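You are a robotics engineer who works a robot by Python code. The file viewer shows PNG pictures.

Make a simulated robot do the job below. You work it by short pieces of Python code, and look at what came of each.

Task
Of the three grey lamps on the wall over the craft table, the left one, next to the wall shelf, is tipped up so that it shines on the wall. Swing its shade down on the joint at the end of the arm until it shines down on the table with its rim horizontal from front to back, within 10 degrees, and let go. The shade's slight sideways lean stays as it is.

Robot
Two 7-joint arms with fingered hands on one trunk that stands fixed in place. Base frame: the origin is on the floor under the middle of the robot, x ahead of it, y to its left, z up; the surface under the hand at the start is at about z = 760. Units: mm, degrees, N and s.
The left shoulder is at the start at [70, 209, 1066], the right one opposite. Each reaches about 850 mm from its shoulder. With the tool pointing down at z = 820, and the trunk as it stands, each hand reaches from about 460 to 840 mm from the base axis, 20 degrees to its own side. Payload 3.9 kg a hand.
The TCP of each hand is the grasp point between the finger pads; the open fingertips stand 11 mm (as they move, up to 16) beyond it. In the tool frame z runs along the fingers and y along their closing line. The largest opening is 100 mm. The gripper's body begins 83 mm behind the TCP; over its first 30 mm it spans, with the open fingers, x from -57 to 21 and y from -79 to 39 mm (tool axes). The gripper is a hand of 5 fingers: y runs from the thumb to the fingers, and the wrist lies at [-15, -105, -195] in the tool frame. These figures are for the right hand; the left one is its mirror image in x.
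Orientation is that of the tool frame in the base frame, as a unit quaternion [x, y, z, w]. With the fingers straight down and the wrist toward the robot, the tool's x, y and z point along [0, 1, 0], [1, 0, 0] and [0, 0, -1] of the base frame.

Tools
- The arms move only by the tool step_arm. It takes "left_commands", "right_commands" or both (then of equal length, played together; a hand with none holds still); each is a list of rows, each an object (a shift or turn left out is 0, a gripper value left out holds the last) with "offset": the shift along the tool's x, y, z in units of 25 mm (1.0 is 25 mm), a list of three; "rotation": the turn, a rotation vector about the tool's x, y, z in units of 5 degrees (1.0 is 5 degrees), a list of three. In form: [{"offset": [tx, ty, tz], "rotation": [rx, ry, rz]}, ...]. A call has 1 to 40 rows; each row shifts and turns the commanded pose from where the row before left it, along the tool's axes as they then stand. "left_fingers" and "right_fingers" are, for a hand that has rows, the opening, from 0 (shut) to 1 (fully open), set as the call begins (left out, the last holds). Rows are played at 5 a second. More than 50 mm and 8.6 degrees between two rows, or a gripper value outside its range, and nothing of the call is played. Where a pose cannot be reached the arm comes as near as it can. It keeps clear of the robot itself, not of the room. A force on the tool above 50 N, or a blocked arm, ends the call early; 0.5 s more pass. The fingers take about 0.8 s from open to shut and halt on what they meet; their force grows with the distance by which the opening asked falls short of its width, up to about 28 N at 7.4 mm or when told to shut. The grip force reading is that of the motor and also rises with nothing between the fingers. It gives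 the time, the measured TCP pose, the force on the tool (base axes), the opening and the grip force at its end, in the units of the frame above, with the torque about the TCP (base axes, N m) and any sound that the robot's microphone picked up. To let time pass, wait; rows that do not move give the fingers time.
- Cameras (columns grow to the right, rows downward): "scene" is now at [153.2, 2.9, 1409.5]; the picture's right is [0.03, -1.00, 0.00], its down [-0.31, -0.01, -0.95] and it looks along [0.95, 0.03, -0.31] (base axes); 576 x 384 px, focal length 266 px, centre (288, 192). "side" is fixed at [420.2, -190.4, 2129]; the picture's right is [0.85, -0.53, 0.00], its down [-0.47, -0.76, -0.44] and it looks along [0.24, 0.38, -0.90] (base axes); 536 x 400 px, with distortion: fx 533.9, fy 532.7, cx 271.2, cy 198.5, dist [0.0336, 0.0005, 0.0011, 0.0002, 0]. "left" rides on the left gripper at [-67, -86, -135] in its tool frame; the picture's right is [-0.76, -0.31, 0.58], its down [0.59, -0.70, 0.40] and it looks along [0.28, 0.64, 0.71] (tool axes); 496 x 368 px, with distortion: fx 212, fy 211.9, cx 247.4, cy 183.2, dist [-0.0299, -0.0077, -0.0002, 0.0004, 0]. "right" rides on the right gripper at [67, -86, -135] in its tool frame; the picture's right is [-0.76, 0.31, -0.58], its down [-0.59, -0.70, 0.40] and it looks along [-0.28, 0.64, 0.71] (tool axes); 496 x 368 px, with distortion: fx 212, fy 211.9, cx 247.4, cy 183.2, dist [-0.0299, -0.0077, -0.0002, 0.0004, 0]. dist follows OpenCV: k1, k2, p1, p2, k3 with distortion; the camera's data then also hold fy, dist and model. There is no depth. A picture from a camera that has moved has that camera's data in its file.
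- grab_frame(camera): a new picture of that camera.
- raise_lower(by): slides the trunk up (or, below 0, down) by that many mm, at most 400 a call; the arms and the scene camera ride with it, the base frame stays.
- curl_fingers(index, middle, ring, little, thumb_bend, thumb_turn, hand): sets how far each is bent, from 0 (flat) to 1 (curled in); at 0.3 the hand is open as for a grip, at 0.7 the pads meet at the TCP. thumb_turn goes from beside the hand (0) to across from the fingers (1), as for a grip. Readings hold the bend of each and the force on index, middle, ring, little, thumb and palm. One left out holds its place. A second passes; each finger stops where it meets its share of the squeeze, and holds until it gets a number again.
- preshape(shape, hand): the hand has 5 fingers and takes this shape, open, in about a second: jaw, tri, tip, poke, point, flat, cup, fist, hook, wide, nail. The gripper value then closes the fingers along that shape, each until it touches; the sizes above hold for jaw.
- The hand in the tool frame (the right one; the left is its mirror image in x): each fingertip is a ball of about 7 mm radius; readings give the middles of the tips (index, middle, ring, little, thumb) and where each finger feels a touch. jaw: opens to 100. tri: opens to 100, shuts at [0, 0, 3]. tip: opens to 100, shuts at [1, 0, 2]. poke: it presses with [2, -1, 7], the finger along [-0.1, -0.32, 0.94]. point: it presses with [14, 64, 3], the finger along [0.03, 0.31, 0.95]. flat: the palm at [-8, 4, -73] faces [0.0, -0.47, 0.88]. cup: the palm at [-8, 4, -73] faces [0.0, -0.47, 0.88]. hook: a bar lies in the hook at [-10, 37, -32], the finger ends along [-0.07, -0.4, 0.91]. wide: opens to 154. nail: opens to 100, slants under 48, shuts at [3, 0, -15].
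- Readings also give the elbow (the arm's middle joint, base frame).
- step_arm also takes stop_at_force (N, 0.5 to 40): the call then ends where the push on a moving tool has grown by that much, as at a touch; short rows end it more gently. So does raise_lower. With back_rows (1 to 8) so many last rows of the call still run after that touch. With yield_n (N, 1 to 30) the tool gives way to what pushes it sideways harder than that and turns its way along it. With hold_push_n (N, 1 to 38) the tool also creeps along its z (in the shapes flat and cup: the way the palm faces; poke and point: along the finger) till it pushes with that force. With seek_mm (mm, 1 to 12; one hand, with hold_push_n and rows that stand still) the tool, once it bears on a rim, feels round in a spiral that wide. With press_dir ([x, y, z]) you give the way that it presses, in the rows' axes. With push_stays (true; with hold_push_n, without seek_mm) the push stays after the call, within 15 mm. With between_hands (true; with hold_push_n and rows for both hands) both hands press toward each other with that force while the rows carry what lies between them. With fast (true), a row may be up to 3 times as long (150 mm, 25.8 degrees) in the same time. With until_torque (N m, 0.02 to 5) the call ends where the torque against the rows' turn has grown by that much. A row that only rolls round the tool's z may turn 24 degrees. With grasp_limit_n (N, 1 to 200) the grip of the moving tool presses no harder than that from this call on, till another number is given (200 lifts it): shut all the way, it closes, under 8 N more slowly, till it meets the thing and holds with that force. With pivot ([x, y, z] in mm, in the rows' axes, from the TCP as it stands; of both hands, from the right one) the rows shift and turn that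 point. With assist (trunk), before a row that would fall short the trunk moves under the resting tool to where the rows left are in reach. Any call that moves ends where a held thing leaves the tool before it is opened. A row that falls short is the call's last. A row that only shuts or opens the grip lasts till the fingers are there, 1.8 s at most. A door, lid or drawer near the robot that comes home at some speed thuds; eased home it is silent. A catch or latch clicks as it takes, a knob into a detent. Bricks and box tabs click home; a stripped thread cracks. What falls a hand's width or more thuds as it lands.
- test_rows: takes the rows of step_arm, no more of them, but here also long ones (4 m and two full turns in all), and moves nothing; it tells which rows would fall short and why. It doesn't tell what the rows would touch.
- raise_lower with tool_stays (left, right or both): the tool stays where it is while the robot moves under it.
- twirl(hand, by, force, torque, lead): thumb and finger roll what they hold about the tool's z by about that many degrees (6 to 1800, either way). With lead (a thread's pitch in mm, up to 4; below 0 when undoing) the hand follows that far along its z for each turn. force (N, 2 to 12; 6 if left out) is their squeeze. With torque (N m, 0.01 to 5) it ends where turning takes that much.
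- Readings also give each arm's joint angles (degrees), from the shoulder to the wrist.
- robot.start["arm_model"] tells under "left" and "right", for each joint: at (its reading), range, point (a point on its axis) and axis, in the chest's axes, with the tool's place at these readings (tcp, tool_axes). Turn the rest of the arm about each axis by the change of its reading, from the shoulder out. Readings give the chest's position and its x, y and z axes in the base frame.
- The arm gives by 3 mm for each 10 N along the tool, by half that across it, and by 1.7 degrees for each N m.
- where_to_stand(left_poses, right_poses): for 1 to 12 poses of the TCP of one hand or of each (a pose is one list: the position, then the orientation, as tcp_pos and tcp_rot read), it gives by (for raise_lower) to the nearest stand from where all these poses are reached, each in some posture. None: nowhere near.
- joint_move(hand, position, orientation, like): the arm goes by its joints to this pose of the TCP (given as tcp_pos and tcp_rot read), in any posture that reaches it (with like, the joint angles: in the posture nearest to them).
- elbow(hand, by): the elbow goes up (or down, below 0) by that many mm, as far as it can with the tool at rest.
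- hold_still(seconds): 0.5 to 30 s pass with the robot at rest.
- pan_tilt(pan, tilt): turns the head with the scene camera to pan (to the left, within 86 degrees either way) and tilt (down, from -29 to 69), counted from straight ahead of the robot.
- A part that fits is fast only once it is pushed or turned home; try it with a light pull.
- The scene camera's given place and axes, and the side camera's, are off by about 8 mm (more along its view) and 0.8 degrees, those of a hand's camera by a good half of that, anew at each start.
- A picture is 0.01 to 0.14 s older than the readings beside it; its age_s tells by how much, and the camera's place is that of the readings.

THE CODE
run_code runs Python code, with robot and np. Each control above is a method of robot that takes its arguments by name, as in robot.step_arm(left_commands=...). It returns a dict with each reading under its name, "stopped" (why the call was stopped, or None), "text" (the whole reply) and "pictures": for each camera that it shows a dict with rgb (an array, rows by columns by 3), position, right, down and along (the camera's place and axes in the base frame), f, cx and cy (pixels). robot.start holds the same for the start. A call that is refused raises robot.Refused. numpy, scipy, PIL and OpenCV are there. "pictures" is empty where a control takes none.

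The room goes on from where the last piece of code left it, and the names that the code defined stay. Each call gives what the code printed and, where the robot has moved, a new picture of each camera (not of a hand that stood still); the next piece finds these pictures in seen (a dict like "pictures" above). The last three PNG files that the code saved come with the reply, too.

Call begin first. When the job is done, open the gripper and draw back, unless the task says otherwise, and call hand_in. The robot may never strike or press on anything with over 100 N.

Request:
begin()

```text
The code runs in /workdir/runs/start0.
t: 0.0
left_tcp_pos: [338.7, 137.9, 1431.8]
left_tcp_rot: [0.707, 0.707, 0.0, 0.001]
left_ft_force: [0.3, -0.5, 0.7]
left_torque: [0.03, -0.01, 0.02]
left_finger_gap: 99.7
left_grasp_force: 0.1
left_shape: jaw
left_bend: [0.3, 0.3, 0.3, 0.3, 0.3, 0.98]
left_finger forces: [0.0, 0.0, 0.0, 0.0, 0.0, 0.1]
left_fingertips: [[-5.7, 54.5, 0.0], [10.8, 56.5, 3.9], [27.6, 57.7, -0.7], [42.3, 54.9, -20.5], [0.0, -58.4, 3.5]]
left_joint angles: [169.6, 22.3, 77.6, 52.6, 10.2, -160.0, 103.7]
left_elbow: [124.0, 290.4, 1339.0]
right_tcp_pos: [337.1, -146.9, 1432.5]
right_tcp_rot: [0.707, 0.707, 0.0, 0.0]
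right_ft_force: [1.2, -0.4, 0.2]
right_torque: [-0.02, 0.01, -0.01]
right_finger_gap: 100.0
right_grasp_force: 0.1
right_shape: jaw
right_bend: [0.3, 0.3, 0.3, 0.3, 0.3, 0.98]
right_finger forces: [0.0, 0.1, 0.0, 0.0, 0.0, 0.0]
right_fingertips: [[5.6, 54.8, -0.2], [-10.9, 56.5, 4.1], [-28.1, 57.1, 0.4], [-43.2, 53.3, -20.8], [0.0, -58.0, 3.1]]
right_joint angles: [169.6, 23.7, 78.5, 53.4, 11.7, -162.5, 105.8]
right_elbow: [127.2, -295.4, 1338.1]
trunk travel left (down, up): [-708.0, 132.0]
chest position: [-0.1, -0.7, 1066.7]
chest axes: [[1.0, 0.0, 0.0], [0.0, 1.0, 0.0], [0.0, 0.0, 1.0]]
head pan, tilt: [1.6, 18.3]
at 0 s; pictures: scene, right, left, side
```

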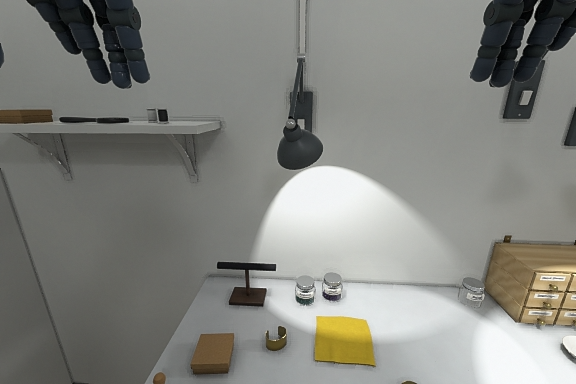

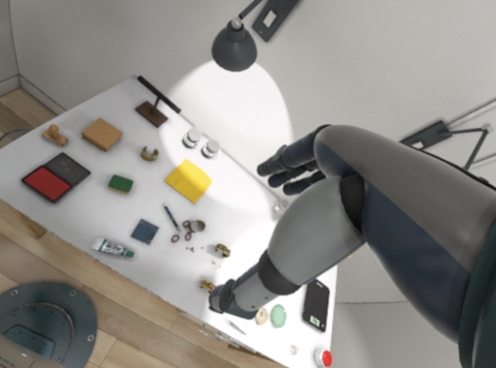

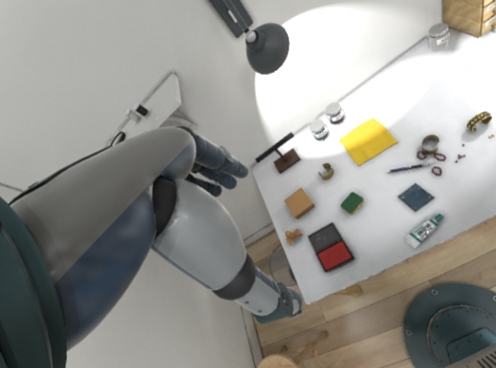

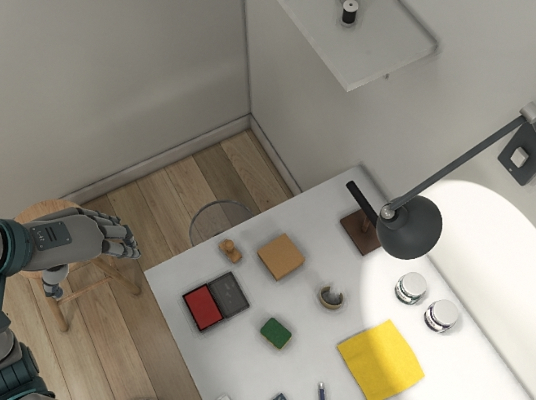

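```python
import numpy as np, cv2
from PIL import Image
S=robot.start
print(S.keys())
for k,p in S['pictures'].items():
    print(k,{a:(b if a!='rgb' else b.shape) for a,b in p.items()})
print(S['arm_model'])
def crop(p,box,s,name):
    im=Image.fromarray(p['rgb']).crop(box)
    im=im.resize((im.width*s,im.height*s),Image.BICUBIC); im.save(name)
P=S['pictures']
crop(P['scene'],(240,20,360,190),6,'a.png')
crop(P['side'],(356,90,536,280),5,'b.png')
crop(P['right'],(180,0,320,100),7,'c.png')
```

```text
dict_keys(['stopped', 'text', 't', 'left_tcp_pos', 'left_tcp_rot', 'left_ft_force', 'left_torque', 'left_finger_gap', 'left_grasp_force', 'left_shape', 'left_bend', 'left_finger forces', 'left_fingertips', 'left_joint angles', 'left_elbow', 'right_tcp_pos', 'right_tcp_rot', 'right_ft_force', 'right_torque', 'right_finger_gap', 'right_grasp_force', 'right_shape', 'right_bend', 'right_finger forces', 'right_fingertips', 'right_joint angles', 'right_elbow', 'trunk travel left (down, up)', 'chest position', 'chest axes', 'head pan, tilt', 'pictures', 'arm_model'])
scene {'position': array([ 153.2,    2.9, 1409.5]), 'right': array([ 0.0281, -0.9996,  0.    ]), 'down': array([-0.3144, -0.0088, -0.9492]), 'along': array([ 0.9489,  0.0267, -0.3146]), 'f': 266.2, 'cx': 288.0, 'cy': 192.0, 'age_s': 0.1, 'rgb': (384, 576, 3)}
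right {'position': array([ 249.6,  -79.3, 1567.3]), 'right': array([ 0.3062, -0.7571,  0.5771]), 'down': array([-0.7033, -0.5885, -0.3989]), 'along': array([ 0.6416, -0.2837, -0.7126]), 'f': 212.0, 'cx': 247.4, 'cy': 183.2, 'fy': 211.9, 'dist': array([-0.0299, -0.0077, -0.0002,  0.0004,  0.    ]), 'model': 'radial', 'age_s': 0.095, 'rgb': (368, 496, 3)}
left {'position': array([ 253.7,   69.9, 1566.5]), 'right': array([-0.3077, -0.7569, -0.5764]), 'down': array([-0.7018,  0.5896, -0.3996]), 'along': array([ 0.6424,  0.2815, -0.7128]), 'f': 212.0, 'cx': 247.4, 'cy': 183.2, 'fy': 211.9, 'dist': array([-0.0299, -0.0077, -0.0002,  0.0004,  0.    ]), 'model': 'radial', 'age_s': 0.104, 'rgb': (368, 496, 3)}
side {'position': array([ 420.2, -190.4, 2129. ]), 'right': array([ 0.8487, -0.5289,  0.    ]), 'down': array([-0.4737, -0.7601, -0.4448]), 'along': array([ 0.2353,  0.3775, -0.8956]), 'f': 533.9, 'cx': 271.2, 'cy': 198.5, 'fy': 532.7, 'dist': array([0.0336, 0.0005, 0.0011, 0.0002, 0.    ]), 'model': 'radial', 'age_s': 0.113, 'rgb': (400, 536, 3)}
{'left': {'at': [169.6, 22.34, 77.6, 52.57, 10.2, -159.97, 103.65], 'range': [[-66.0, 170.0], [-23.0, 147.0], [-147.0, 147.0], [2.0, 144.0], [-164.0, 164.0], [-164.0, 164.0], [-172.0, 172.0]], 'point': [[70.0, 139.5, 0.0], [70.0, 208.7, 0.0], [84.4, 241.6, 78.6], [126.3, 291.4, 271.8], [160.0, 264.3, 374.9], [233.9, 152.8, 560.9], [267.0, 152.8, 517.0]], 'axis': [[0.0, -1.0, 0.0], [-0.9836, 0.0, 0.1805], [-0.167, -0.38, -0.9098], [0.9459, 0.1986, -0.2566], [-0.3224, 0.4863, -0.8121], [-0.973, 0.2045, -0.1072], [-0.602, 0.0002, 0.7985]], 'slides': [False, False, False, False, False, False, False], 'tcp': [339.1, 137.8, 366.0], 'tool_axes': [[0.0001, 1.0, -0.0002], [1.0, -0.0001, 0.0002], [0.0002, -0.0002, -1.0]]}, 'right': {'at': [169.6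, 23.69, 78.47, 53.44, 11.7, -162.48, 105.81], 'range': [[-66.0, 170.0], [-23.0, 147.0], [-147.0, 147.0], [2.0, 144.0], [-164.0, 164.0], [-164.0, 164.0], [-172.0, 172.0]], 'point': [[70.0, -139.5, 0.0], [70.0, -208.7, 0.0], [84.3, -243.5, 77.9], [125.5, -297.9, 269.9], [158.5, -271.4, 373.4], [230.4, -161.2, 560.9], [263.5, -161.2, 517.0]], 'axis': [[0.0, -1.0, 0.0], [0.9836, 0.0, -0.1805], [0.1653, -0.4018, 0.9007], [-0.9492, 0.1831, 0.2559], [0.3135, 0.4813, 0.8185], [0.9664, 0.236, 0.1021], [0.6019, 0.0001, -0.7985]], 'slides': [False, False, False, False, False, False, False], 'tcp': [335.6, -146.2, 366.0], 'tool_axes': [[-0.0002, 1.0, -0.0001], [1.0, 0.0002, 0.0002], [0.0002, -0.0001, -1.0]]}}
at 0 s; pictures: a.png, b.png, c.png
```

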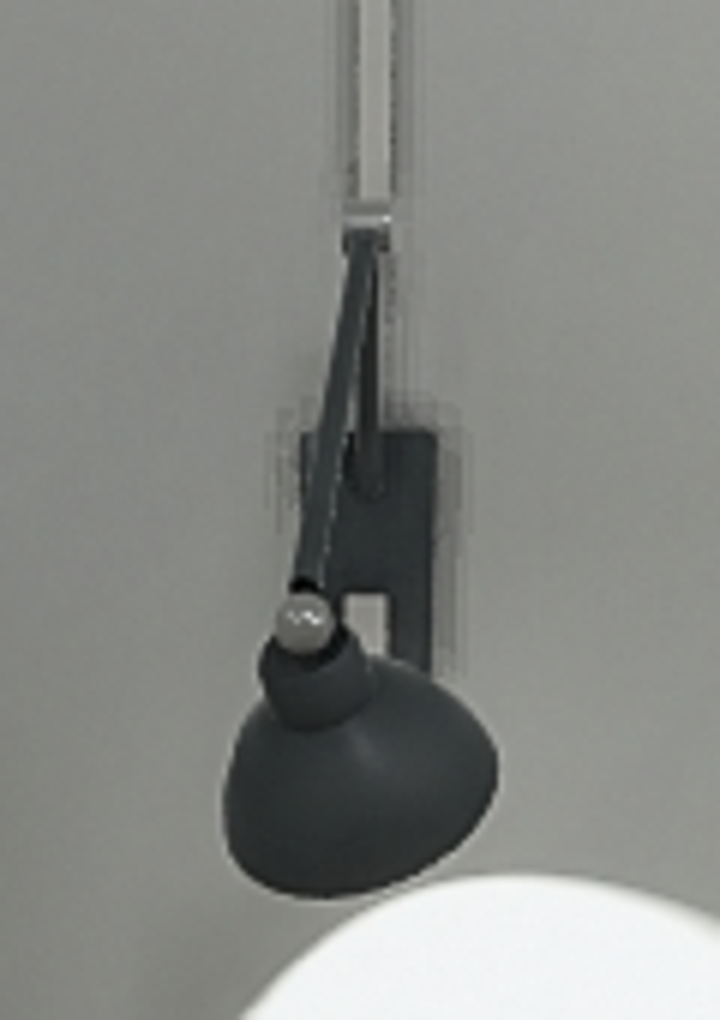

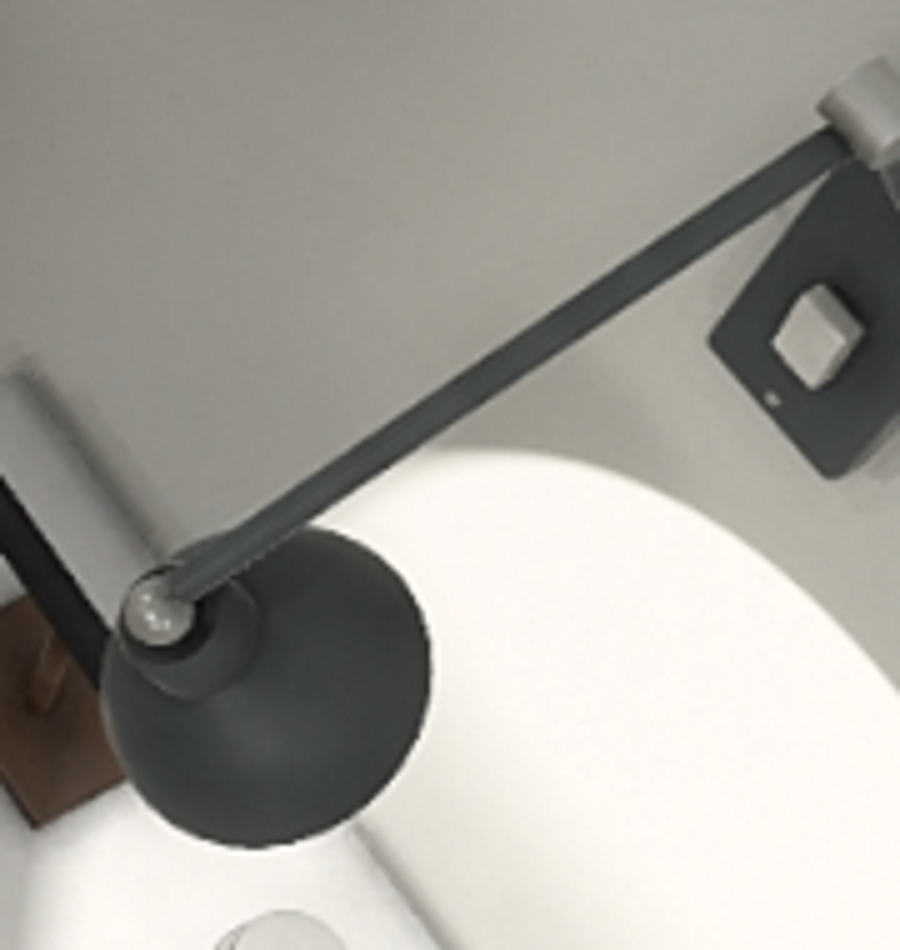

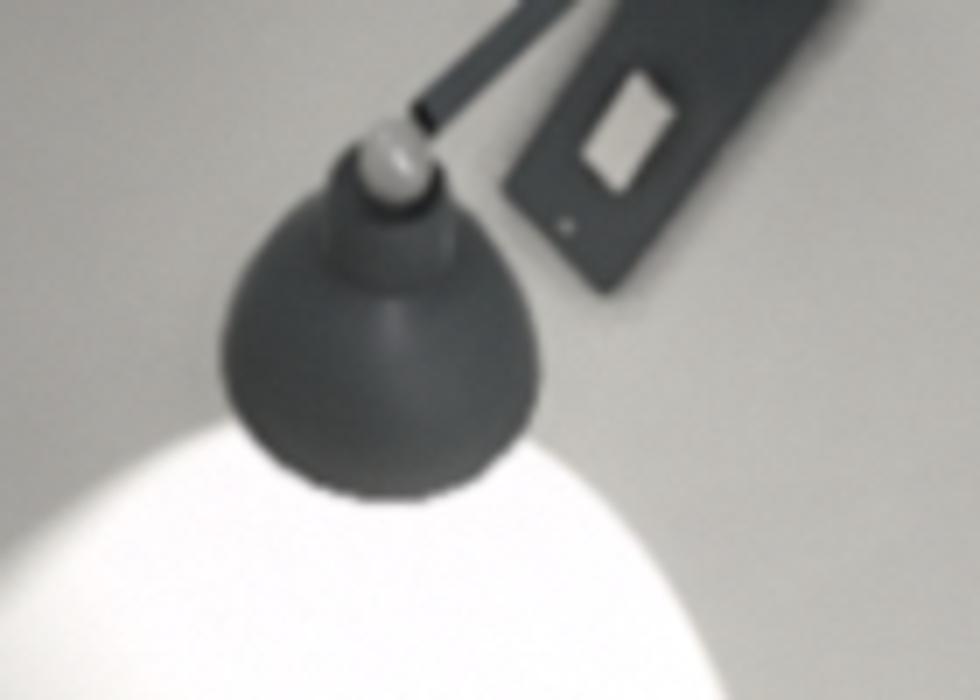

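```python
from scipy.spatial.transform import Rotation as Rot
from scipy.optimize import least_squares
np.set_printoptions(precision=2,suppress=True,linewidth=150)
def KD(p):
    K=np.array([[p['f'],0,p['cx']],[0,p.get('fy',p['f']),p['cy']],[0,0,1.]])
    return K,np.array(p.get('dist',np.zeros(5)),float)
def CR(p): return np.array([p['right'],p['down'],p['along']],float)
def ray(p,uv):
    K,D=KD(p)
    n=cv2.undistortPoints(np.array([[uv]],float),K,D)[0,0]
    d=CR(p).T@np.array([n[0],n[1],1.]); return np.array(p['position'],float),d/np.linalg.norm(d)
def proj(p,X):
    X=np.atleast_2d(np.array(X,float)); K,D=KD(p)
    Xc=(X-np.array(p['position']))@CR(p).T
    return cv2.projectPoints(Xc,np.zeros(3),np.zeros(3),K,D)[0][:,0]
def tri(obs):
    A=np.zeros((3,3));b=np.zeros(3);R=[]
    for p,uv in obs:
        o,d=ray(p,uv);M=np.eye(3)-np.outer(d,d);A+=M;b+=M@o;R.append((o,M))
    X=np.linalg.solve(A,b)
    return X,np.array([np.linalg.norm(M@(X-o)) for o,M in R])
P0=S['pictures']
print('ball',tri([(P0['scene'],(290.8,123.7)),(P0['side'],(388,212)),(P0['right'],(236.7,22.9)),(P0['left'],(251,36))]))
print('elbow',tri([(P0['scene'],(240+367/6,20+225/6)),(P0['side'],(356+875/5,90+112/5))]))
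print('switch',tri([(P0['scene'],(240+365/6,20+625/6)),(P0['side'],(356+818/5,90+335/5)),(P0['right'],(180+630/7,132/7))]))
crop(P0['left'],(190,0,330,100),7,'c.png')
r=robot.pan_tilt(pan=-45,tilt=15)
f=robot.grab_frame(camera='scene')
print(f.keys())
PR=f['pictures']['scene']
crop(PR,(0,0,576,384),2,'a.png')
```

```text
ball (array([ 760.93,   10.68, 1371.58]), array([5.06, 1.71, 5.71, 7.15]))
elbow (array([ 946.61,  -11.05, 1527.28]), array([0.9, 0.9]))
switch (array([1021.26,  -15.43, 1352.48]), array([4.74, 2.27, 5.8 ]))
dict_keys(['stopped', 'text', 'taken', 'pictures'])
at 2 s; pictures: scene, side, c.png, a.png
```

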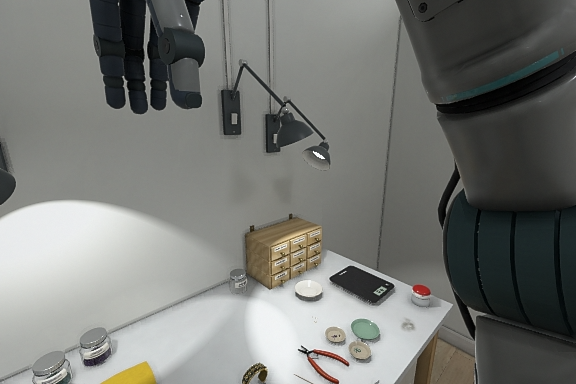

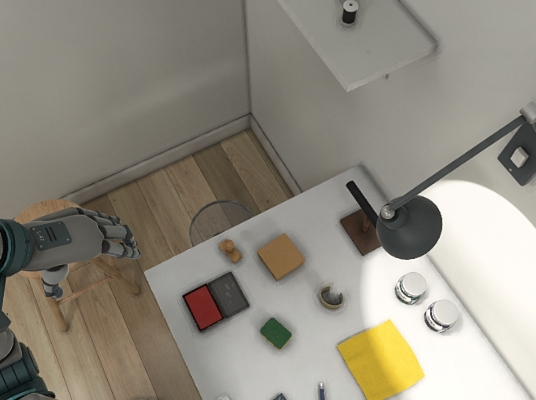

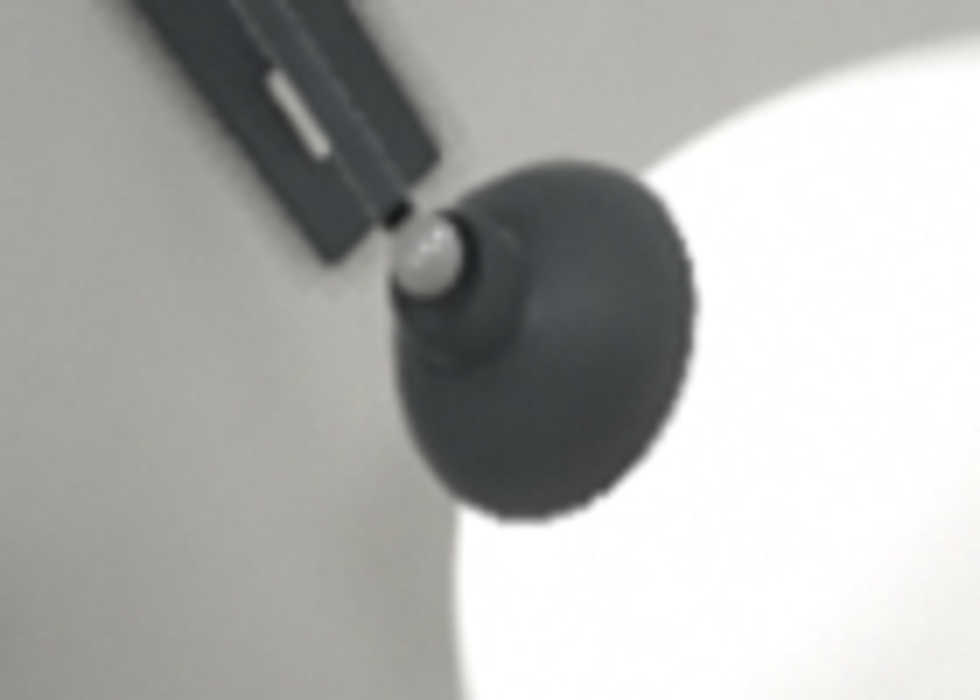

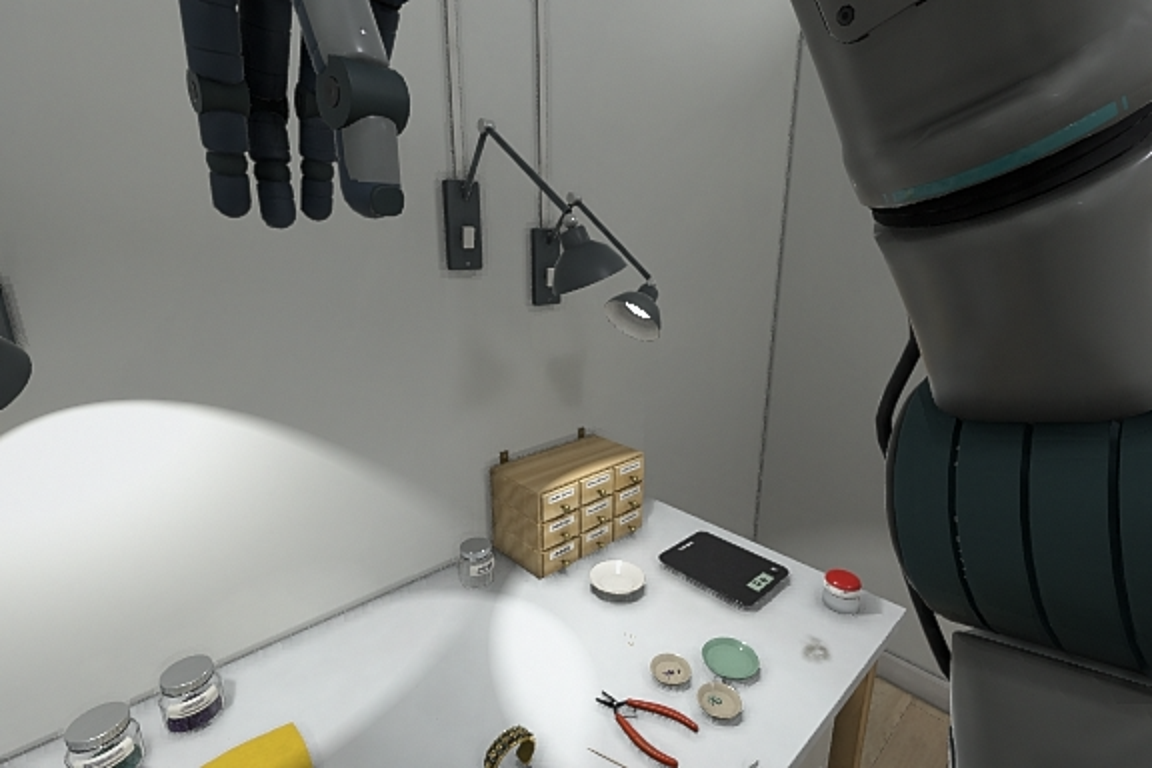

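```python
def onz(p,uv,z):
    o,d=ray(p,uv); return o+d*(z-o[2])/d[2]
print('table back', onz(P0['scene'],(207,277),760), onz(P0['scene'],(450,286),760))
print('side: back', onz(P0['side'],(360,164),760), onz(P0['side'],(530,392),760),'front',onz(P0['side'],(145,271),760),onz(P0['side'],(200,399),760))
print('corner',tri([(P0['scene'],(207,277)),(P0['side'],(360,164)),(P0['right'],(137,76))]))
print('shelf front corner',tri([(P0['scene'],(199,126)),(P0['side'],(347,87))]))
print('shelf back corner',tri([(P0['scene'],(220,121)),(P0['side'],(437,44))]))
robot.pan_tilt(pan=0,tilt=5)
f=robot.grab_frame(camera='scene'); P1=f['pictures']['scene']
print({a:b for a,b in P1.items() if a!='rgb'})
crop(P1,(238,70,338,250),6,'a.png')
```

```text
table back [1036.42  347.85  760.  ] [1007.81 -581.58  760.  ]
side: back [1062.97  344.73  760.  ] [1032.3  -382.19  760.  ] front [378.61 381.12 760.  ] [350.12  20.24 760.  ]
corner (array([1076.12,  351.07,  745.02]), array([14.68,  5.56, 19.45]))
shelf front corner (array([ 858.83,  254.76, 1354.55]), array([0.06, 0.06]))
shelf back corner (array([1060.79,  251.25, 1354.08]), array([3.39, 3.39]))
{'position': array([ 152.3,    0.1, 1433.3]), 'right': array([ 0., -1.,  0.]), 'down': array([-0.09, -0.  , -1.  ]), 'along': array([ 1.  ,  0.  , -0.09]), 'f': 266.2, 'cx': 288.0, 'cy': 192.0, 'age_s': 0.114}
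at 3 s; pictures: scene, side, a.png
```

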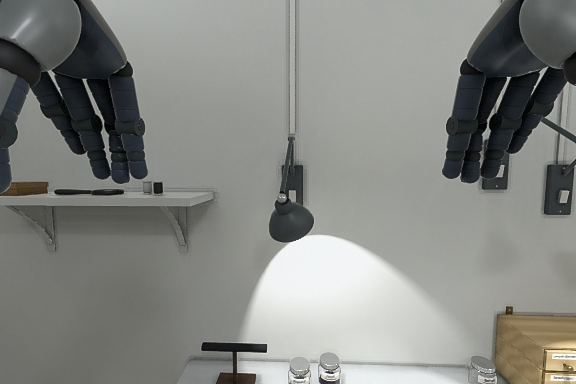

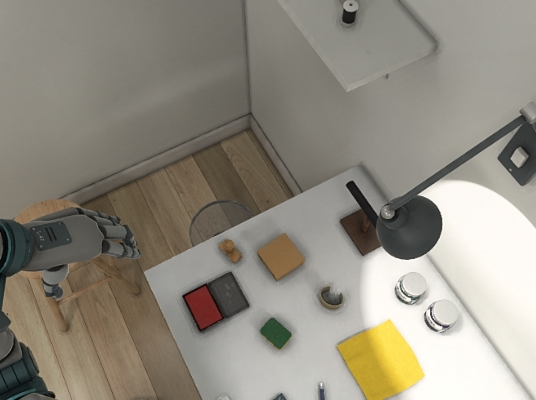

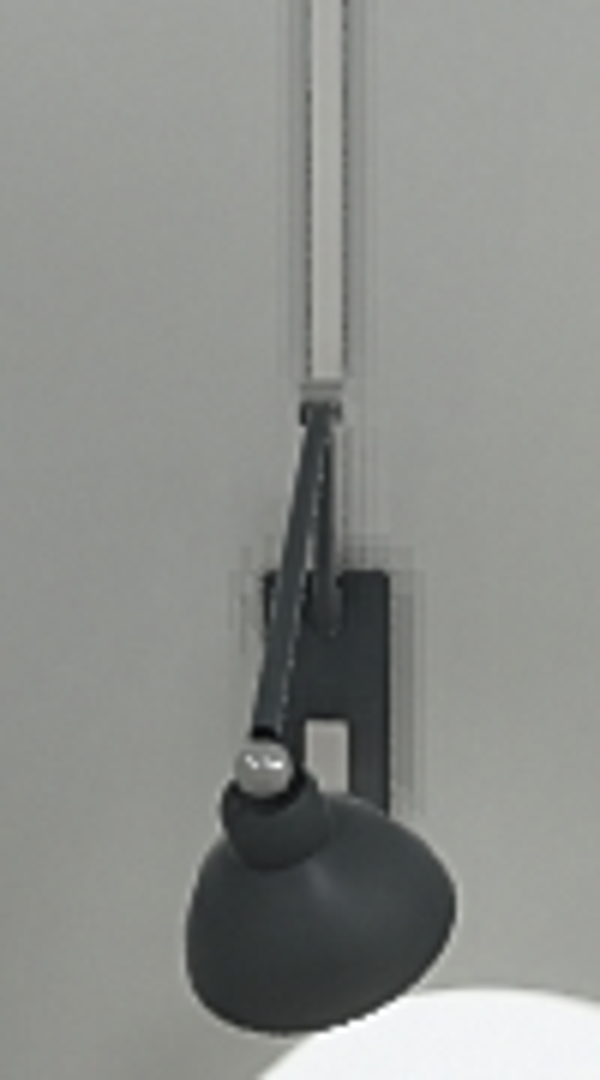

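```python
state={'left':(np.array(S['left_tcp_pos']),Rot.from_quat(S['left_tcp_rot'])),'right':(np.array(S['right_tcp_pos']),Rot.from_quat(S['right_tcp_rot']))}
def upd(r):
    global last
    last=r
    for h in ('left','right'):
        if h+'_tcp_pos' in r: state[h]=(np.array(r[h+'_tcp_pos'],float),Rot.from_quat(r[h+'_tcp_rot']))
    return r
def rep(r,h='right'):
    print('t',r.get('t'),'stopped',r['stopped'])
    for k in ('tcp_pos','tcp_rot','ft_force','torque','finger_gap','grasp_force','bend','finger forces','joint angles','elbow'):
        print(' ',k,r.get(h+'_'+k))
def rows_to(p0,R0,p1,R1,mm=25,deg=5):
    p0=np.array(p0,float);p1=np.array(p1,float)
    rv=(R0.inv()*R1).as_rotvec()
    n=max(1,int(np.ceil(max(np.linalg.norm(p1-p0)/mm,np.degrees(np.linalg.norm(rv))/deg))))
    rows=[];R=R0
    for i in range(n):
        rows.append({'offset':(R.inv().apply((p1-p0)/n)/25).tolist(),'rotation':(np.degrees(rv)/n/5).tolist()})
        R=R*Rot.from_rotvec(rv/n)
    return rows
def frame(y=None,z=None,x=None):
    z=np.array(z,float);z/=np.linalg.norm(z)
    if y is not None:
        y=np.array(y,float);y-=z*(y@z);y/=np.linalg.norm(y);x=np.cross(y,z)
    else:
        x=np.array(x,float);x-=z*(x@z);x/=np.linalg.norm(x);y=np.cross(z,x)
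    return Rot.from_matrix(np.array([x,y,z]).T)
RA=frame(x=[0,0,1],z=[0,1,0])
def pose(p,R): return list(map(float,p))+R.as_quat().tolist()
for p in ([650,-230,1330],[700,-200,1330],[780,0,1340]):
    print(p,robot.where_to_stand(right_poses=[pose(p,RA)])['text'])
print(robot.test_rows(right_commands=rows_to(*state['right'],[620,-250,1330],RA))['text'])
```

```text
[650, -230, 1330] by: 100.0
[700, -200, 1330] by: 100.0
[780, 0, 1340] by: None
every row is in reach
right fingertips at the last pose, as now bent (base frame): [[674.0, -249.0, 1336.0], [676.0, -245.0, 1319.0], [676.0, -249.0, 1302.0], [672.0, -270.0, 1287.0], [561.0, -246.0, 1330.0]]
at 3 s; pictures: scene, side
```

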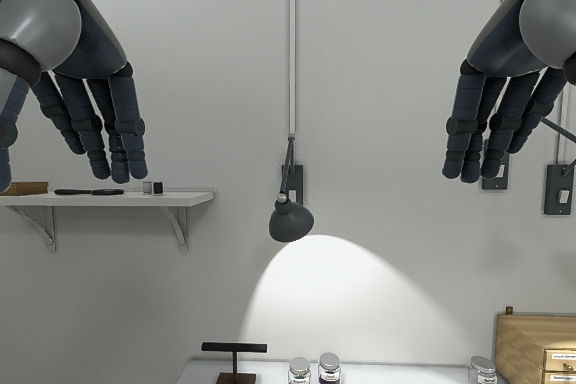

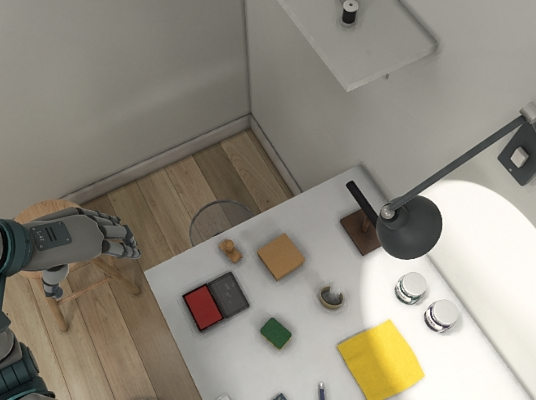

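```python
def move(p,R,h='right',mm=25,deg=5,**kw):
    rows=rows_to(*state[h],p,R,mm,deg)
    out=None
    for i in range(0,len(rows),40):
        out=upd(robot.step_arm(**{h+'_commands':rows[i:i+40]},**kw))
        if out['stopped']: break
    return out
r=upd(robot.raise_lower(by=110)); rep(r)
t=robot.test_rows(right_commands=rows_to(*state['right'],[620,-230,1330],RA))['text'];print(t)
if 'every row' in t:
    r=move([620,-230,1330],RA); rep(r); print(r['chest position'])
```

```text
t 5.0 stopped None
  tcp_pos [336.1, -147.0, 1542.0]
  tcp_rot [0.707, 0.707, 0.0, 0.0]
  ft_force [-0.2, 0.6, 0.4]
  torque [0.01, 0.0, 0.02]
  finger_gap 100.0
  grasp_force 0.0
  bend [0.3, 0.3, 0.3, 0.3, 0.3, 0.98]
  finger forces [0.0, 0.1, 0.0, 0.1, 0.0, 0.0]
  joint angles [169.7, 23.8, 78.2, 53.6, 11.5, -162.1, 105.4]
  elbow [126.9, -297.0, 1446.9]
every row is in reach
right fingertips at the last pose, as now bent (base frame): [[674.0, -229.0, 1336.0], [676.0, -225.0, 1319.0], [676.0, -229.0, 1302.0], [672.0, -250.0, 1287.0], [561.0, -226.0, 1330.0]]
t 9.3 stopped None
  tcp_pos [617.4, -228.7, 1329.0]
  tcp_rot [0.5, 0.499, 0.502, -0.499]
  ft_force [-0.5, -0.4, -0.2]
  torque [0.02, -0.03, 0.01]
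  finger_gap 100.0
  grasp_force 0.0
  bend [0.3, 0.3, 0.3, 0.3, 0.3, 0.98]
  finger forces [0.1, 0.1, 0.0, 0.0, 0.0, 0.1]
  joint angles [90.1, 68.3, 112.4, 82.4, -14.0, -51.5, 46.2]
  elbow [201.0, -466.6, 1186.8]
[0.2, -0.3, 1175.3]
at 9 s; pictures: scene, right, left, side
```

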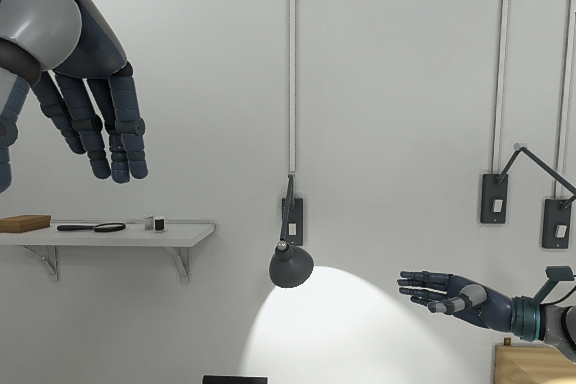

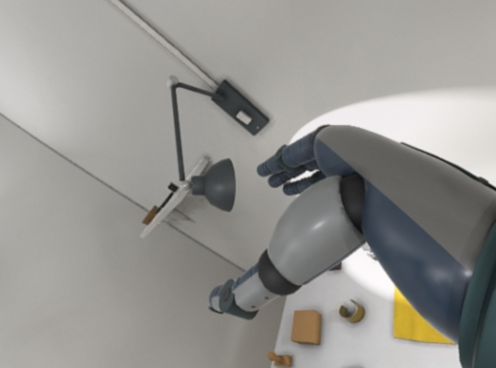

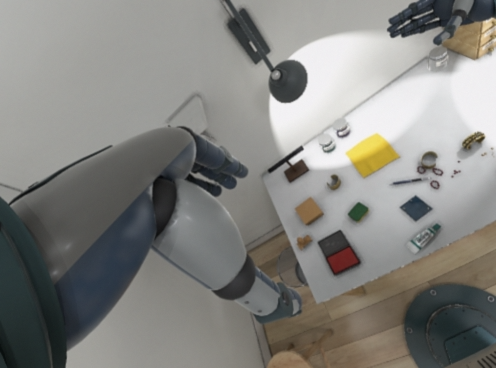

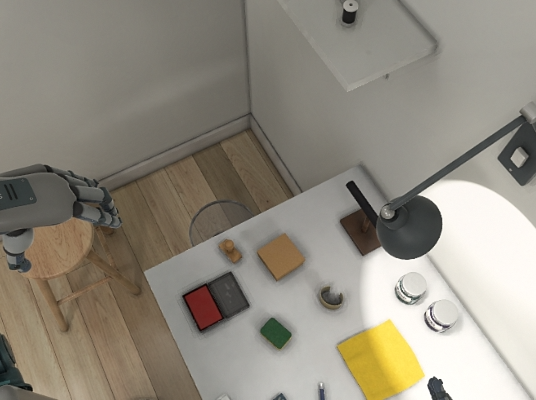

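```python
V=[dict(seen)]
r=move([715,-170,1320],RA); rep(r)
V.append({k:robot.grab_frame(camera=k)['pictures'][k] for k in ('right','scene','side')})
crop(V[0]['right'],(140,60,290,230),6,'a.png')
crop(V[1]['right'],(60,90,260,310),5,'b.png')
```

```text
t 10.8 stopped None
  tcp_pos [713.2, -166.4, 1319.4]
  tcp_rot [0.499, 0.501, 0.499, -0.501]
  ft_force [0.5, -0.4, -0.1]
  torque [0.0, -0.02, 0.02]
  finger_gap 100.0
  grasp_force 0.1
  bend [0.3, 0.3, 0.3, 0.3, 0.3, 0.98]
  finger forces [0.0, 0.0, 0.0, 0.0, 0.1, 0.1]
  joint angles [92.6, 45.3, 110.6, 57.9, -17.1, -53.7, 42.4]
  elbow [290.0, -393.0, 1194.4]
at 11 s; pictures: scene, right, side, a.png, b.png
```

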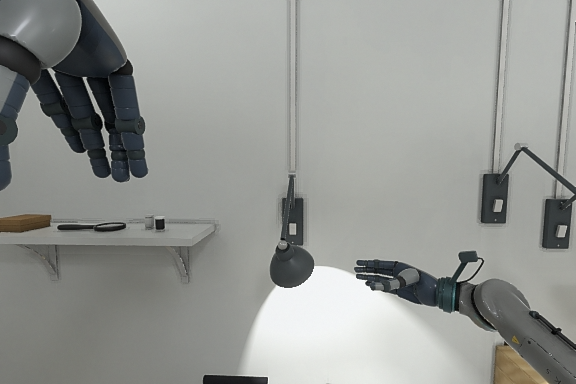

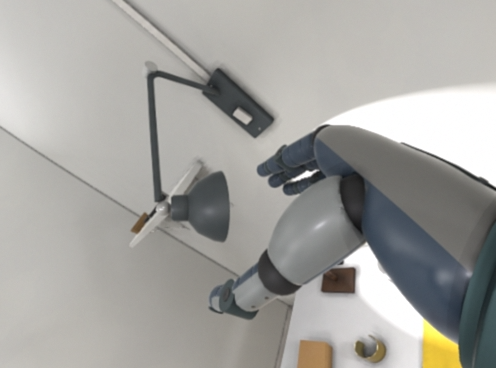

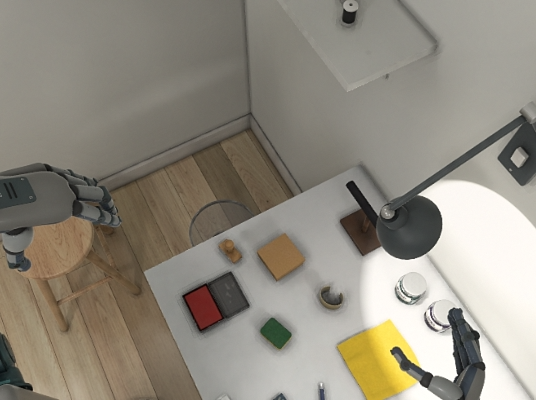

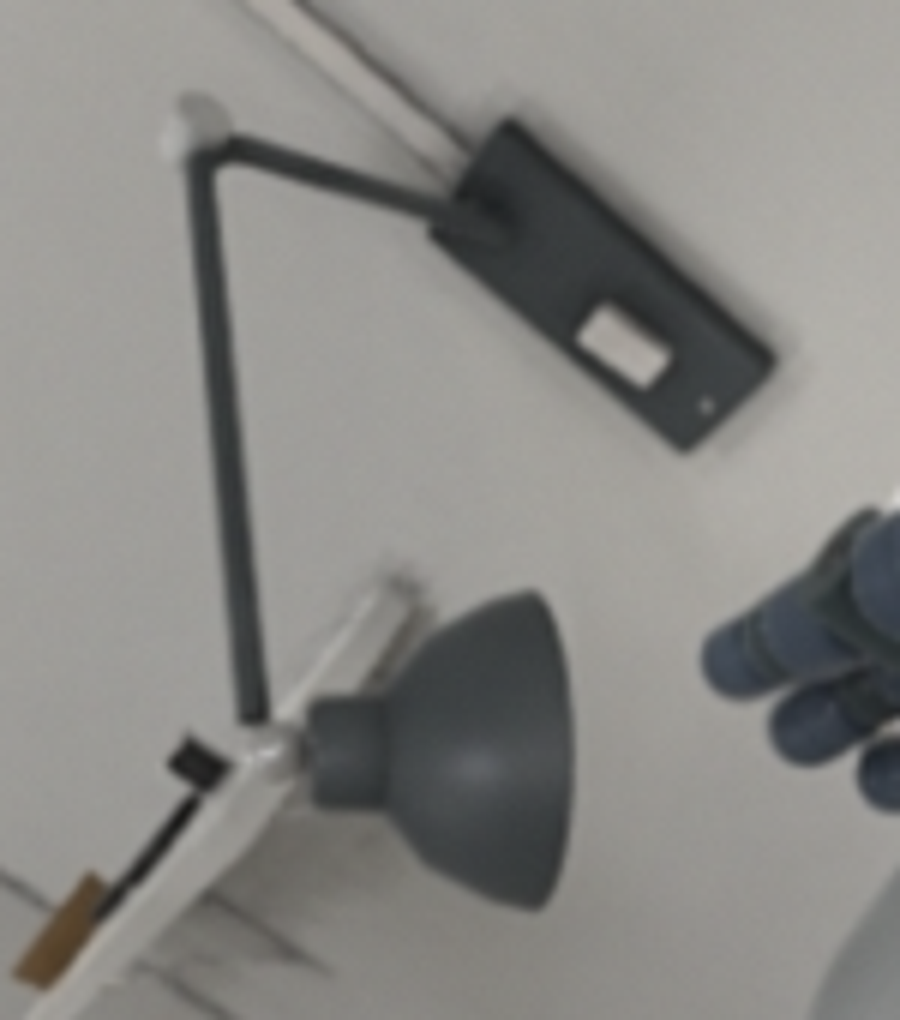

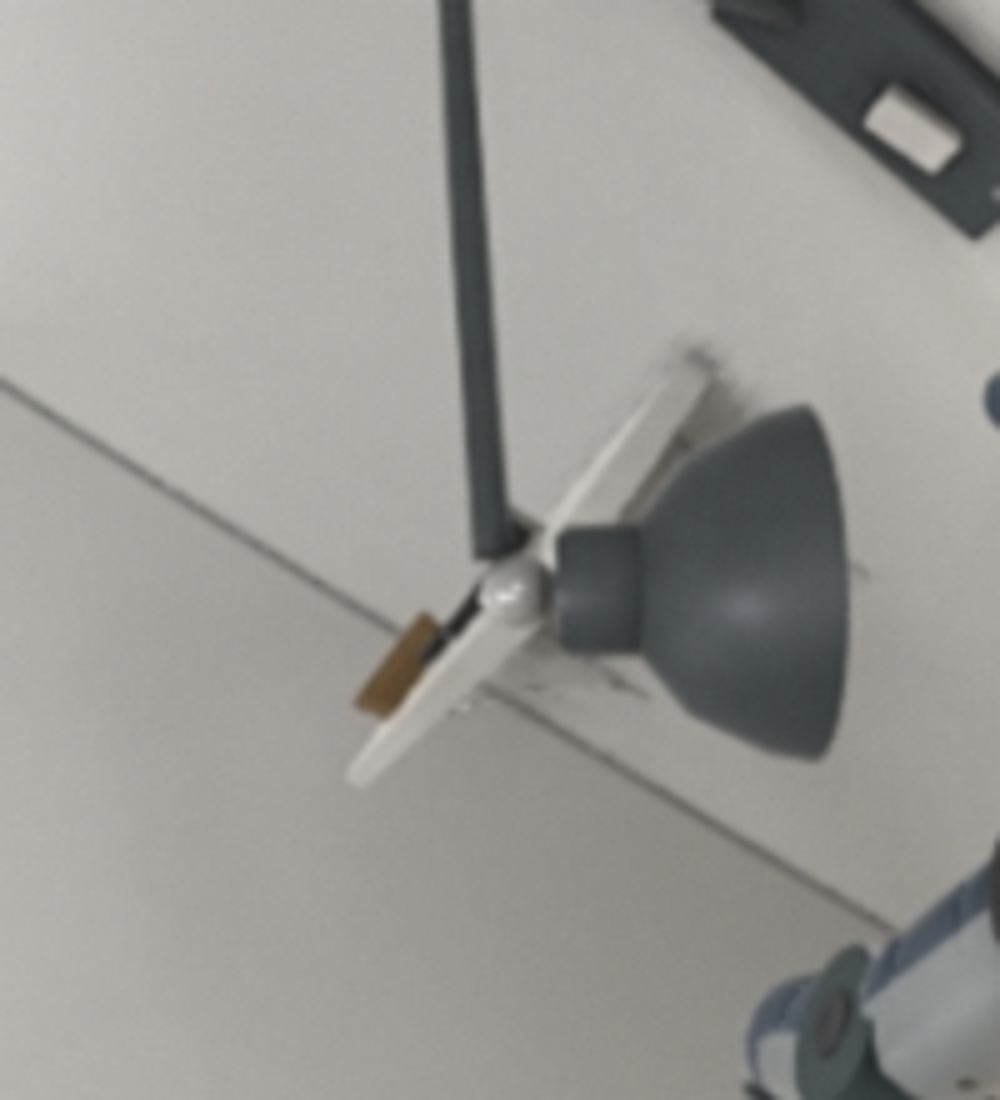

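```python
from scipy.ndimage import map_coordinates, gaussian_filter1d
from scipy.spatial import ConvexHull
def axis_of(a,b):  # a: tilt toward +x, b: lean toward -y
    a,b=np.radians([a,b]); return np.array([np.sin(a)*np.cos(b),-np.sin(b),-np.cos(a)*np.cos(b)])
TH=np.linspace(0,2*np.pi,72,endpoint=False)
def circ(B,ax,s,r):
    u=np.cross(ax,[0,1,0]);u/=np.linalg.norm(u);v=np.cross(ax,u)
    return B+ax*s+r*(np.outer(np.cos(TH),u)+np.outer(np.sin(TH),v))
def dome(B,ax,sh):
    L,R,s0,r0,c1,c2=sh
    t=np.linspace(0,1,9); rr=r0+(R-r0)*t+c1*4*t*(1-t)+c2*4*t*(1-t)*(1-2*t)
    return np.vstack([circ(B,ax,s0+(L-s0)*ti,ri) for ti,ri in zip(t,rr)])
def adj(p,e):
    q=dict(p);M=CR(p);q['position']=np.array(p['position'])+M.T@e[:3]
    M2=Rot.from_rotvec(np.radians(e[3:])).as_matrix()@M
    q['right'],q['down'],q['along']=M2;return q
def edges(p,B,ax,sh,win=4,minc=25):
    uv=proj(p,dome(B,ax,sh));H=ConvexHull(uv);poly=uv[H.vertices]
    g=p['rgb'].astype(float).mean(2)
    seg=np.roll(poly,-1,0)-poly;ln=np.linalg.norm(seg,axis=1);cs=np.r_[0,np.cumsum(ln)]
    nk=proj(p,np.vstack([circ(B,ax,s,24) for s in (-14,45)]));HN=ConvexHull(nk)
    out=[]
    for s in np.arange(0,cs[-1],2.0):
        i=np.searchsorted(cs,s,side='right')-1
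        q=poly[i]+seg[i]*(s-cs[i])/ln[i];n=np.array([seg[i][1],-seg[i][0]])/ln[i]
        if (HN.equations[:,:2]@q+HN.equations[:,2]).max()<1: continue
        t=np.arange(-win-2,win+2.01,.25);pts=q+np.outer(t,n)
        v=map_coordinates(g,[pts[:,1]-.5*OFF,pts[:,0]-.5*OFF],order=1)
        d=gaussian_filter1d(v,2,order=1);d[:8]=0;d[-8:]=0;k=d.argmax()
        if v[min(k+7,len(v)-1)]-v[max(k-7,0)]<minc or v[max(k-7,0)]>110: continue
        out.append(pts[k])
    return np.array(out)
OFF=1
def sd(uv,pts):
    H=ConvexHull(uv);return (pts@H.equations[:,:2].T+H.equations[:,2]).max(1)
views=[('scene',P0['scene'],(290.8,123.7)),('side',P0['side'],(388,212)),('right',P0['right'],(236.7,22.9)),('left',P0['left'],(190+428/7,255/7)),
       ('scene',P1,(238+264/6,70+768/6)),('right',V[0]['right'],(140+268/6,60+752/6)),('right',V[1]['right'],(60+515/5,90+595/5))]
cams=['scene','side','right','left']
sig={'scene':[5,5,8,.5,.5,.5],'side':[5,5,8,.5,.5,.5],'right':[3,3,4,.3,.3,.3],'left':[3,3,4,.3,.3,.3]}
x=np.r_[761,11,1372,42,15,100,56,42,21,5,1,np.zeros(24)]
def E(x,c): i=cams.index(c);return x[11+6*i:17+6*i]
def res(x,ed):
    B=x[:3];ax=axis_of(*x[3:5]);D=dome(B,ax,x[5:11]);o=[]
    for (c,p,b),e in zip(views,ed):
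        q=adj(p,E(x,c));o.append((proj(q,B)[0]-b)/0.4)
        if e is not None: o.append(sd(proj(q,D),e)/1.0)
    for c in cams:o.append(E(x,c)/sig[c])
    o.append((x[7:11]-[42,21,5,1])/[2,2,5,3])
    return np.concatenate(o)
x=least_squares(res,x,args=([None]*len(views),)).x
for win in (6,4,2,2):
    ed=[edges(adj(p,E(x,c)),x[:3],axis_of(*x[3:5]),x[5:11],win) for c,p,b in views]
    s=least_squares(res,x,args=(ed,),loss='soft_l1',f_scale=0.7);x=s.x;print(x[:11],s.cost,[len(e) for e in ed])
for c in cams:print(c,E(x,c))
X0=x.copy()
def overlay(q,B,ax,sh,e=None,size=400,half=None):
    uv=proj(q,dome(B,ax,sh));c=(uv.max(0)+uv.min(0))/2;half=half or int((uv.max(0)-uv.min(0)).max()*0.95)
    x0,y0=int(c[0]-half),int(c[1]-half);k=size/(2*half)
    im=np.array(Image.fromarray(q['rgb']).crop((x0,y0,x0+2*half,y0+2*half)).resize((size,size),Image.BICUBIC))
    T=lambda u:np.round((u-[x0,y0])*k).astype(np.int32)
    cv2.polylines(im,[T(uv[ConvexHull(uv).vertices])],True,(0,255,0),1)
    for s_ in (15,42): cv2.polylines(im,[T(proj(q,circ(B,ax,s_,20)))],True,(0,200,255),1)
    cv2.circle(im,tuple(map(int,T(proj(q,B))[0])),2,(255,0,0),-1)
    if e is not None:
        for u in T(e):cv2.circle(im,tuple(map(int,u)),1,(255,0,255),-1)
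    return im
ims=[overlay(adj(p,E(x,c)),x[:3],axis_of(*x[3:5]),x[5:11],e) for (c,p,b),e in zip(views,ed)]
ims.append(ims[0]*0)
Image.fromarray(np.vstack([np.hstack(ims[:4]),np.hstack(ims[4:])])).save('a.png')
```

```text
Traceback (most recent call last):
  File "code7", line 53, in <module>
    ed=[edges(adj(p,E(x,c)),x[:3],axis_of(*x[3:5]),x[5:11],win) for c,p,b in views]
        ~~~~~^^^^^^^^^^^^^^^^^^^^^^^^^^^^^^^^^^^^^^^^^^^^^^^^^^
  File "code7", line 24, in edges
    for s in np.arange(0,cs[-1],2.0):
             ~~~~~~~~~^^^^^^^^^^^^^^
numpy._core._exceptions._ArrayMemoryError: Unable to allocate 5.74 PiB for an array with shape (807581656542149,) and data type float64
at 11 s; pictures: none, as the robot has not moved
```

```python
x=np.r_[761,11,1372,42,15,100,56,42,21,5,1,np.zeros(24)]
def res(x,ed):
    B=x[:3];ax=axis_of(*x[3:5]);D=dome(B,ax,x[5:11]);o=[]
    for (c,p,b),e in zip(views,ed):
        q=adj(p,E(x,c));o.append((proj(q,B)[0]-b)/0.4)
        if e is not None and len(e): o.append(sd(proj(q,D),e)/1.0)
    for c in cams:o.append(E(x,c)/sig[c])
    o.append((x[3:11]-[42,15,100,56,42,21,5,1])/[30,30,20,20,2,2,5,3])
    return np.concatenate(o)
x=least_squares(res,x,args=([None]*len(views),)).x
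for win in (6,4,2,2):
    ed=[edges(adj(p,E(x,c)),x[:3],axis_of(*x[3:5]),x[5:11],win) for c,p,b in views]
    s=least_squares(res,x,args=(ed,),loss='soft_l1',f_scale=0.7,max_nfev=40);x=s.x;print(x[:11],s.cost,[len(e) for e in ed])
for c in cams:print(c,E(x,c))
X0=x.copy()
def overlay(q,B,ax,sh,e=None,size=400,half=None):
    uv=proj(q,dome(B,ax,sh));c=(uv.max(0)+uv.min(0))/2;half=half or int((uv.max(0)-uv.min(0)).max()*0.95)
    x0,y0=int(c[0]-half),int(c[1]-half);k=size/(2*half)
    im=np.array(Image.fromarray(q['rgb']).crop((x0,y0,x0+2*half,y0+2*half)).resize((size,size),Image.BICUBIC))
    T=lambda u:np.round((u-[x0,y0])*k).astype(np.int32)
    cv2.polylines(im,[T(uv[ConvexHull(uv).vertices])],True,(0,255,0),1)
    for s_ in (15,42): cv2.polylines(im,[T(proj(q,circ(B,ax,s_,20)))],True,(0,200,255),1)
    cv2.circle(im,tuple(map(int,T(proj(q,B))[0])),2,(255,0,0),-1)
    if e is not None and len(e):
        for u in T(e):cv2.circle(im,tuple(map(int,u)),1,(255,0,255),-1)
    return im
ims=[overlay(adj(p,E(x,c)),x[:3],axis_of(*x[3:5]),x[5:11],e) for (c,p,b),e in zip(views,ed)]
ims.append(ims[0]*0)
Image.fromarray(np.vstack([np.hstack(ims[:4]),np.hstack(ims[4:])])).save('a.png')
```

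```text
[ 763.11   16.09 1372.6    34.68   14.14   87.13   57.28   33.98   25.43    4.39    5.87] 83.96869728128087 [53, 42, 57, 59, 51, 46, 30]
[ 761.31   14.96 1372.21   33.49   14.78   85.61   57.1    33.57   23.07    5.61    1.3 ] 70.50385718304096 [55, 74, 59, 61, 54, 60, 78]
[ 760.84   15.4  1372.15   33.43   14.84   85.71   57.1    35.97   22.51    6.31    1.39] 38.63270775103432 [52, 74, 59, 61, 52, 57, 73]
[ 760.5    15.28 1371.95   33.33   14.88   85.59   57.03   38.05   22.31    7.11    2.37] 28.169504758959597 [52, 74, 59, 61, 52, 56, 73]
scene [-0.88 -4.05  8.56 -0.24 -0.05  0.02]
side [-2.57 -0.25 -5.51 -0.09  0.    0.16]
right [-7.5   1.91  1.21  0.05 -0.23 -0.06]
left [-7.5   1.69  1.35  0.27  0.18  0.1 ]
at 11 s; pictures: a.png
```

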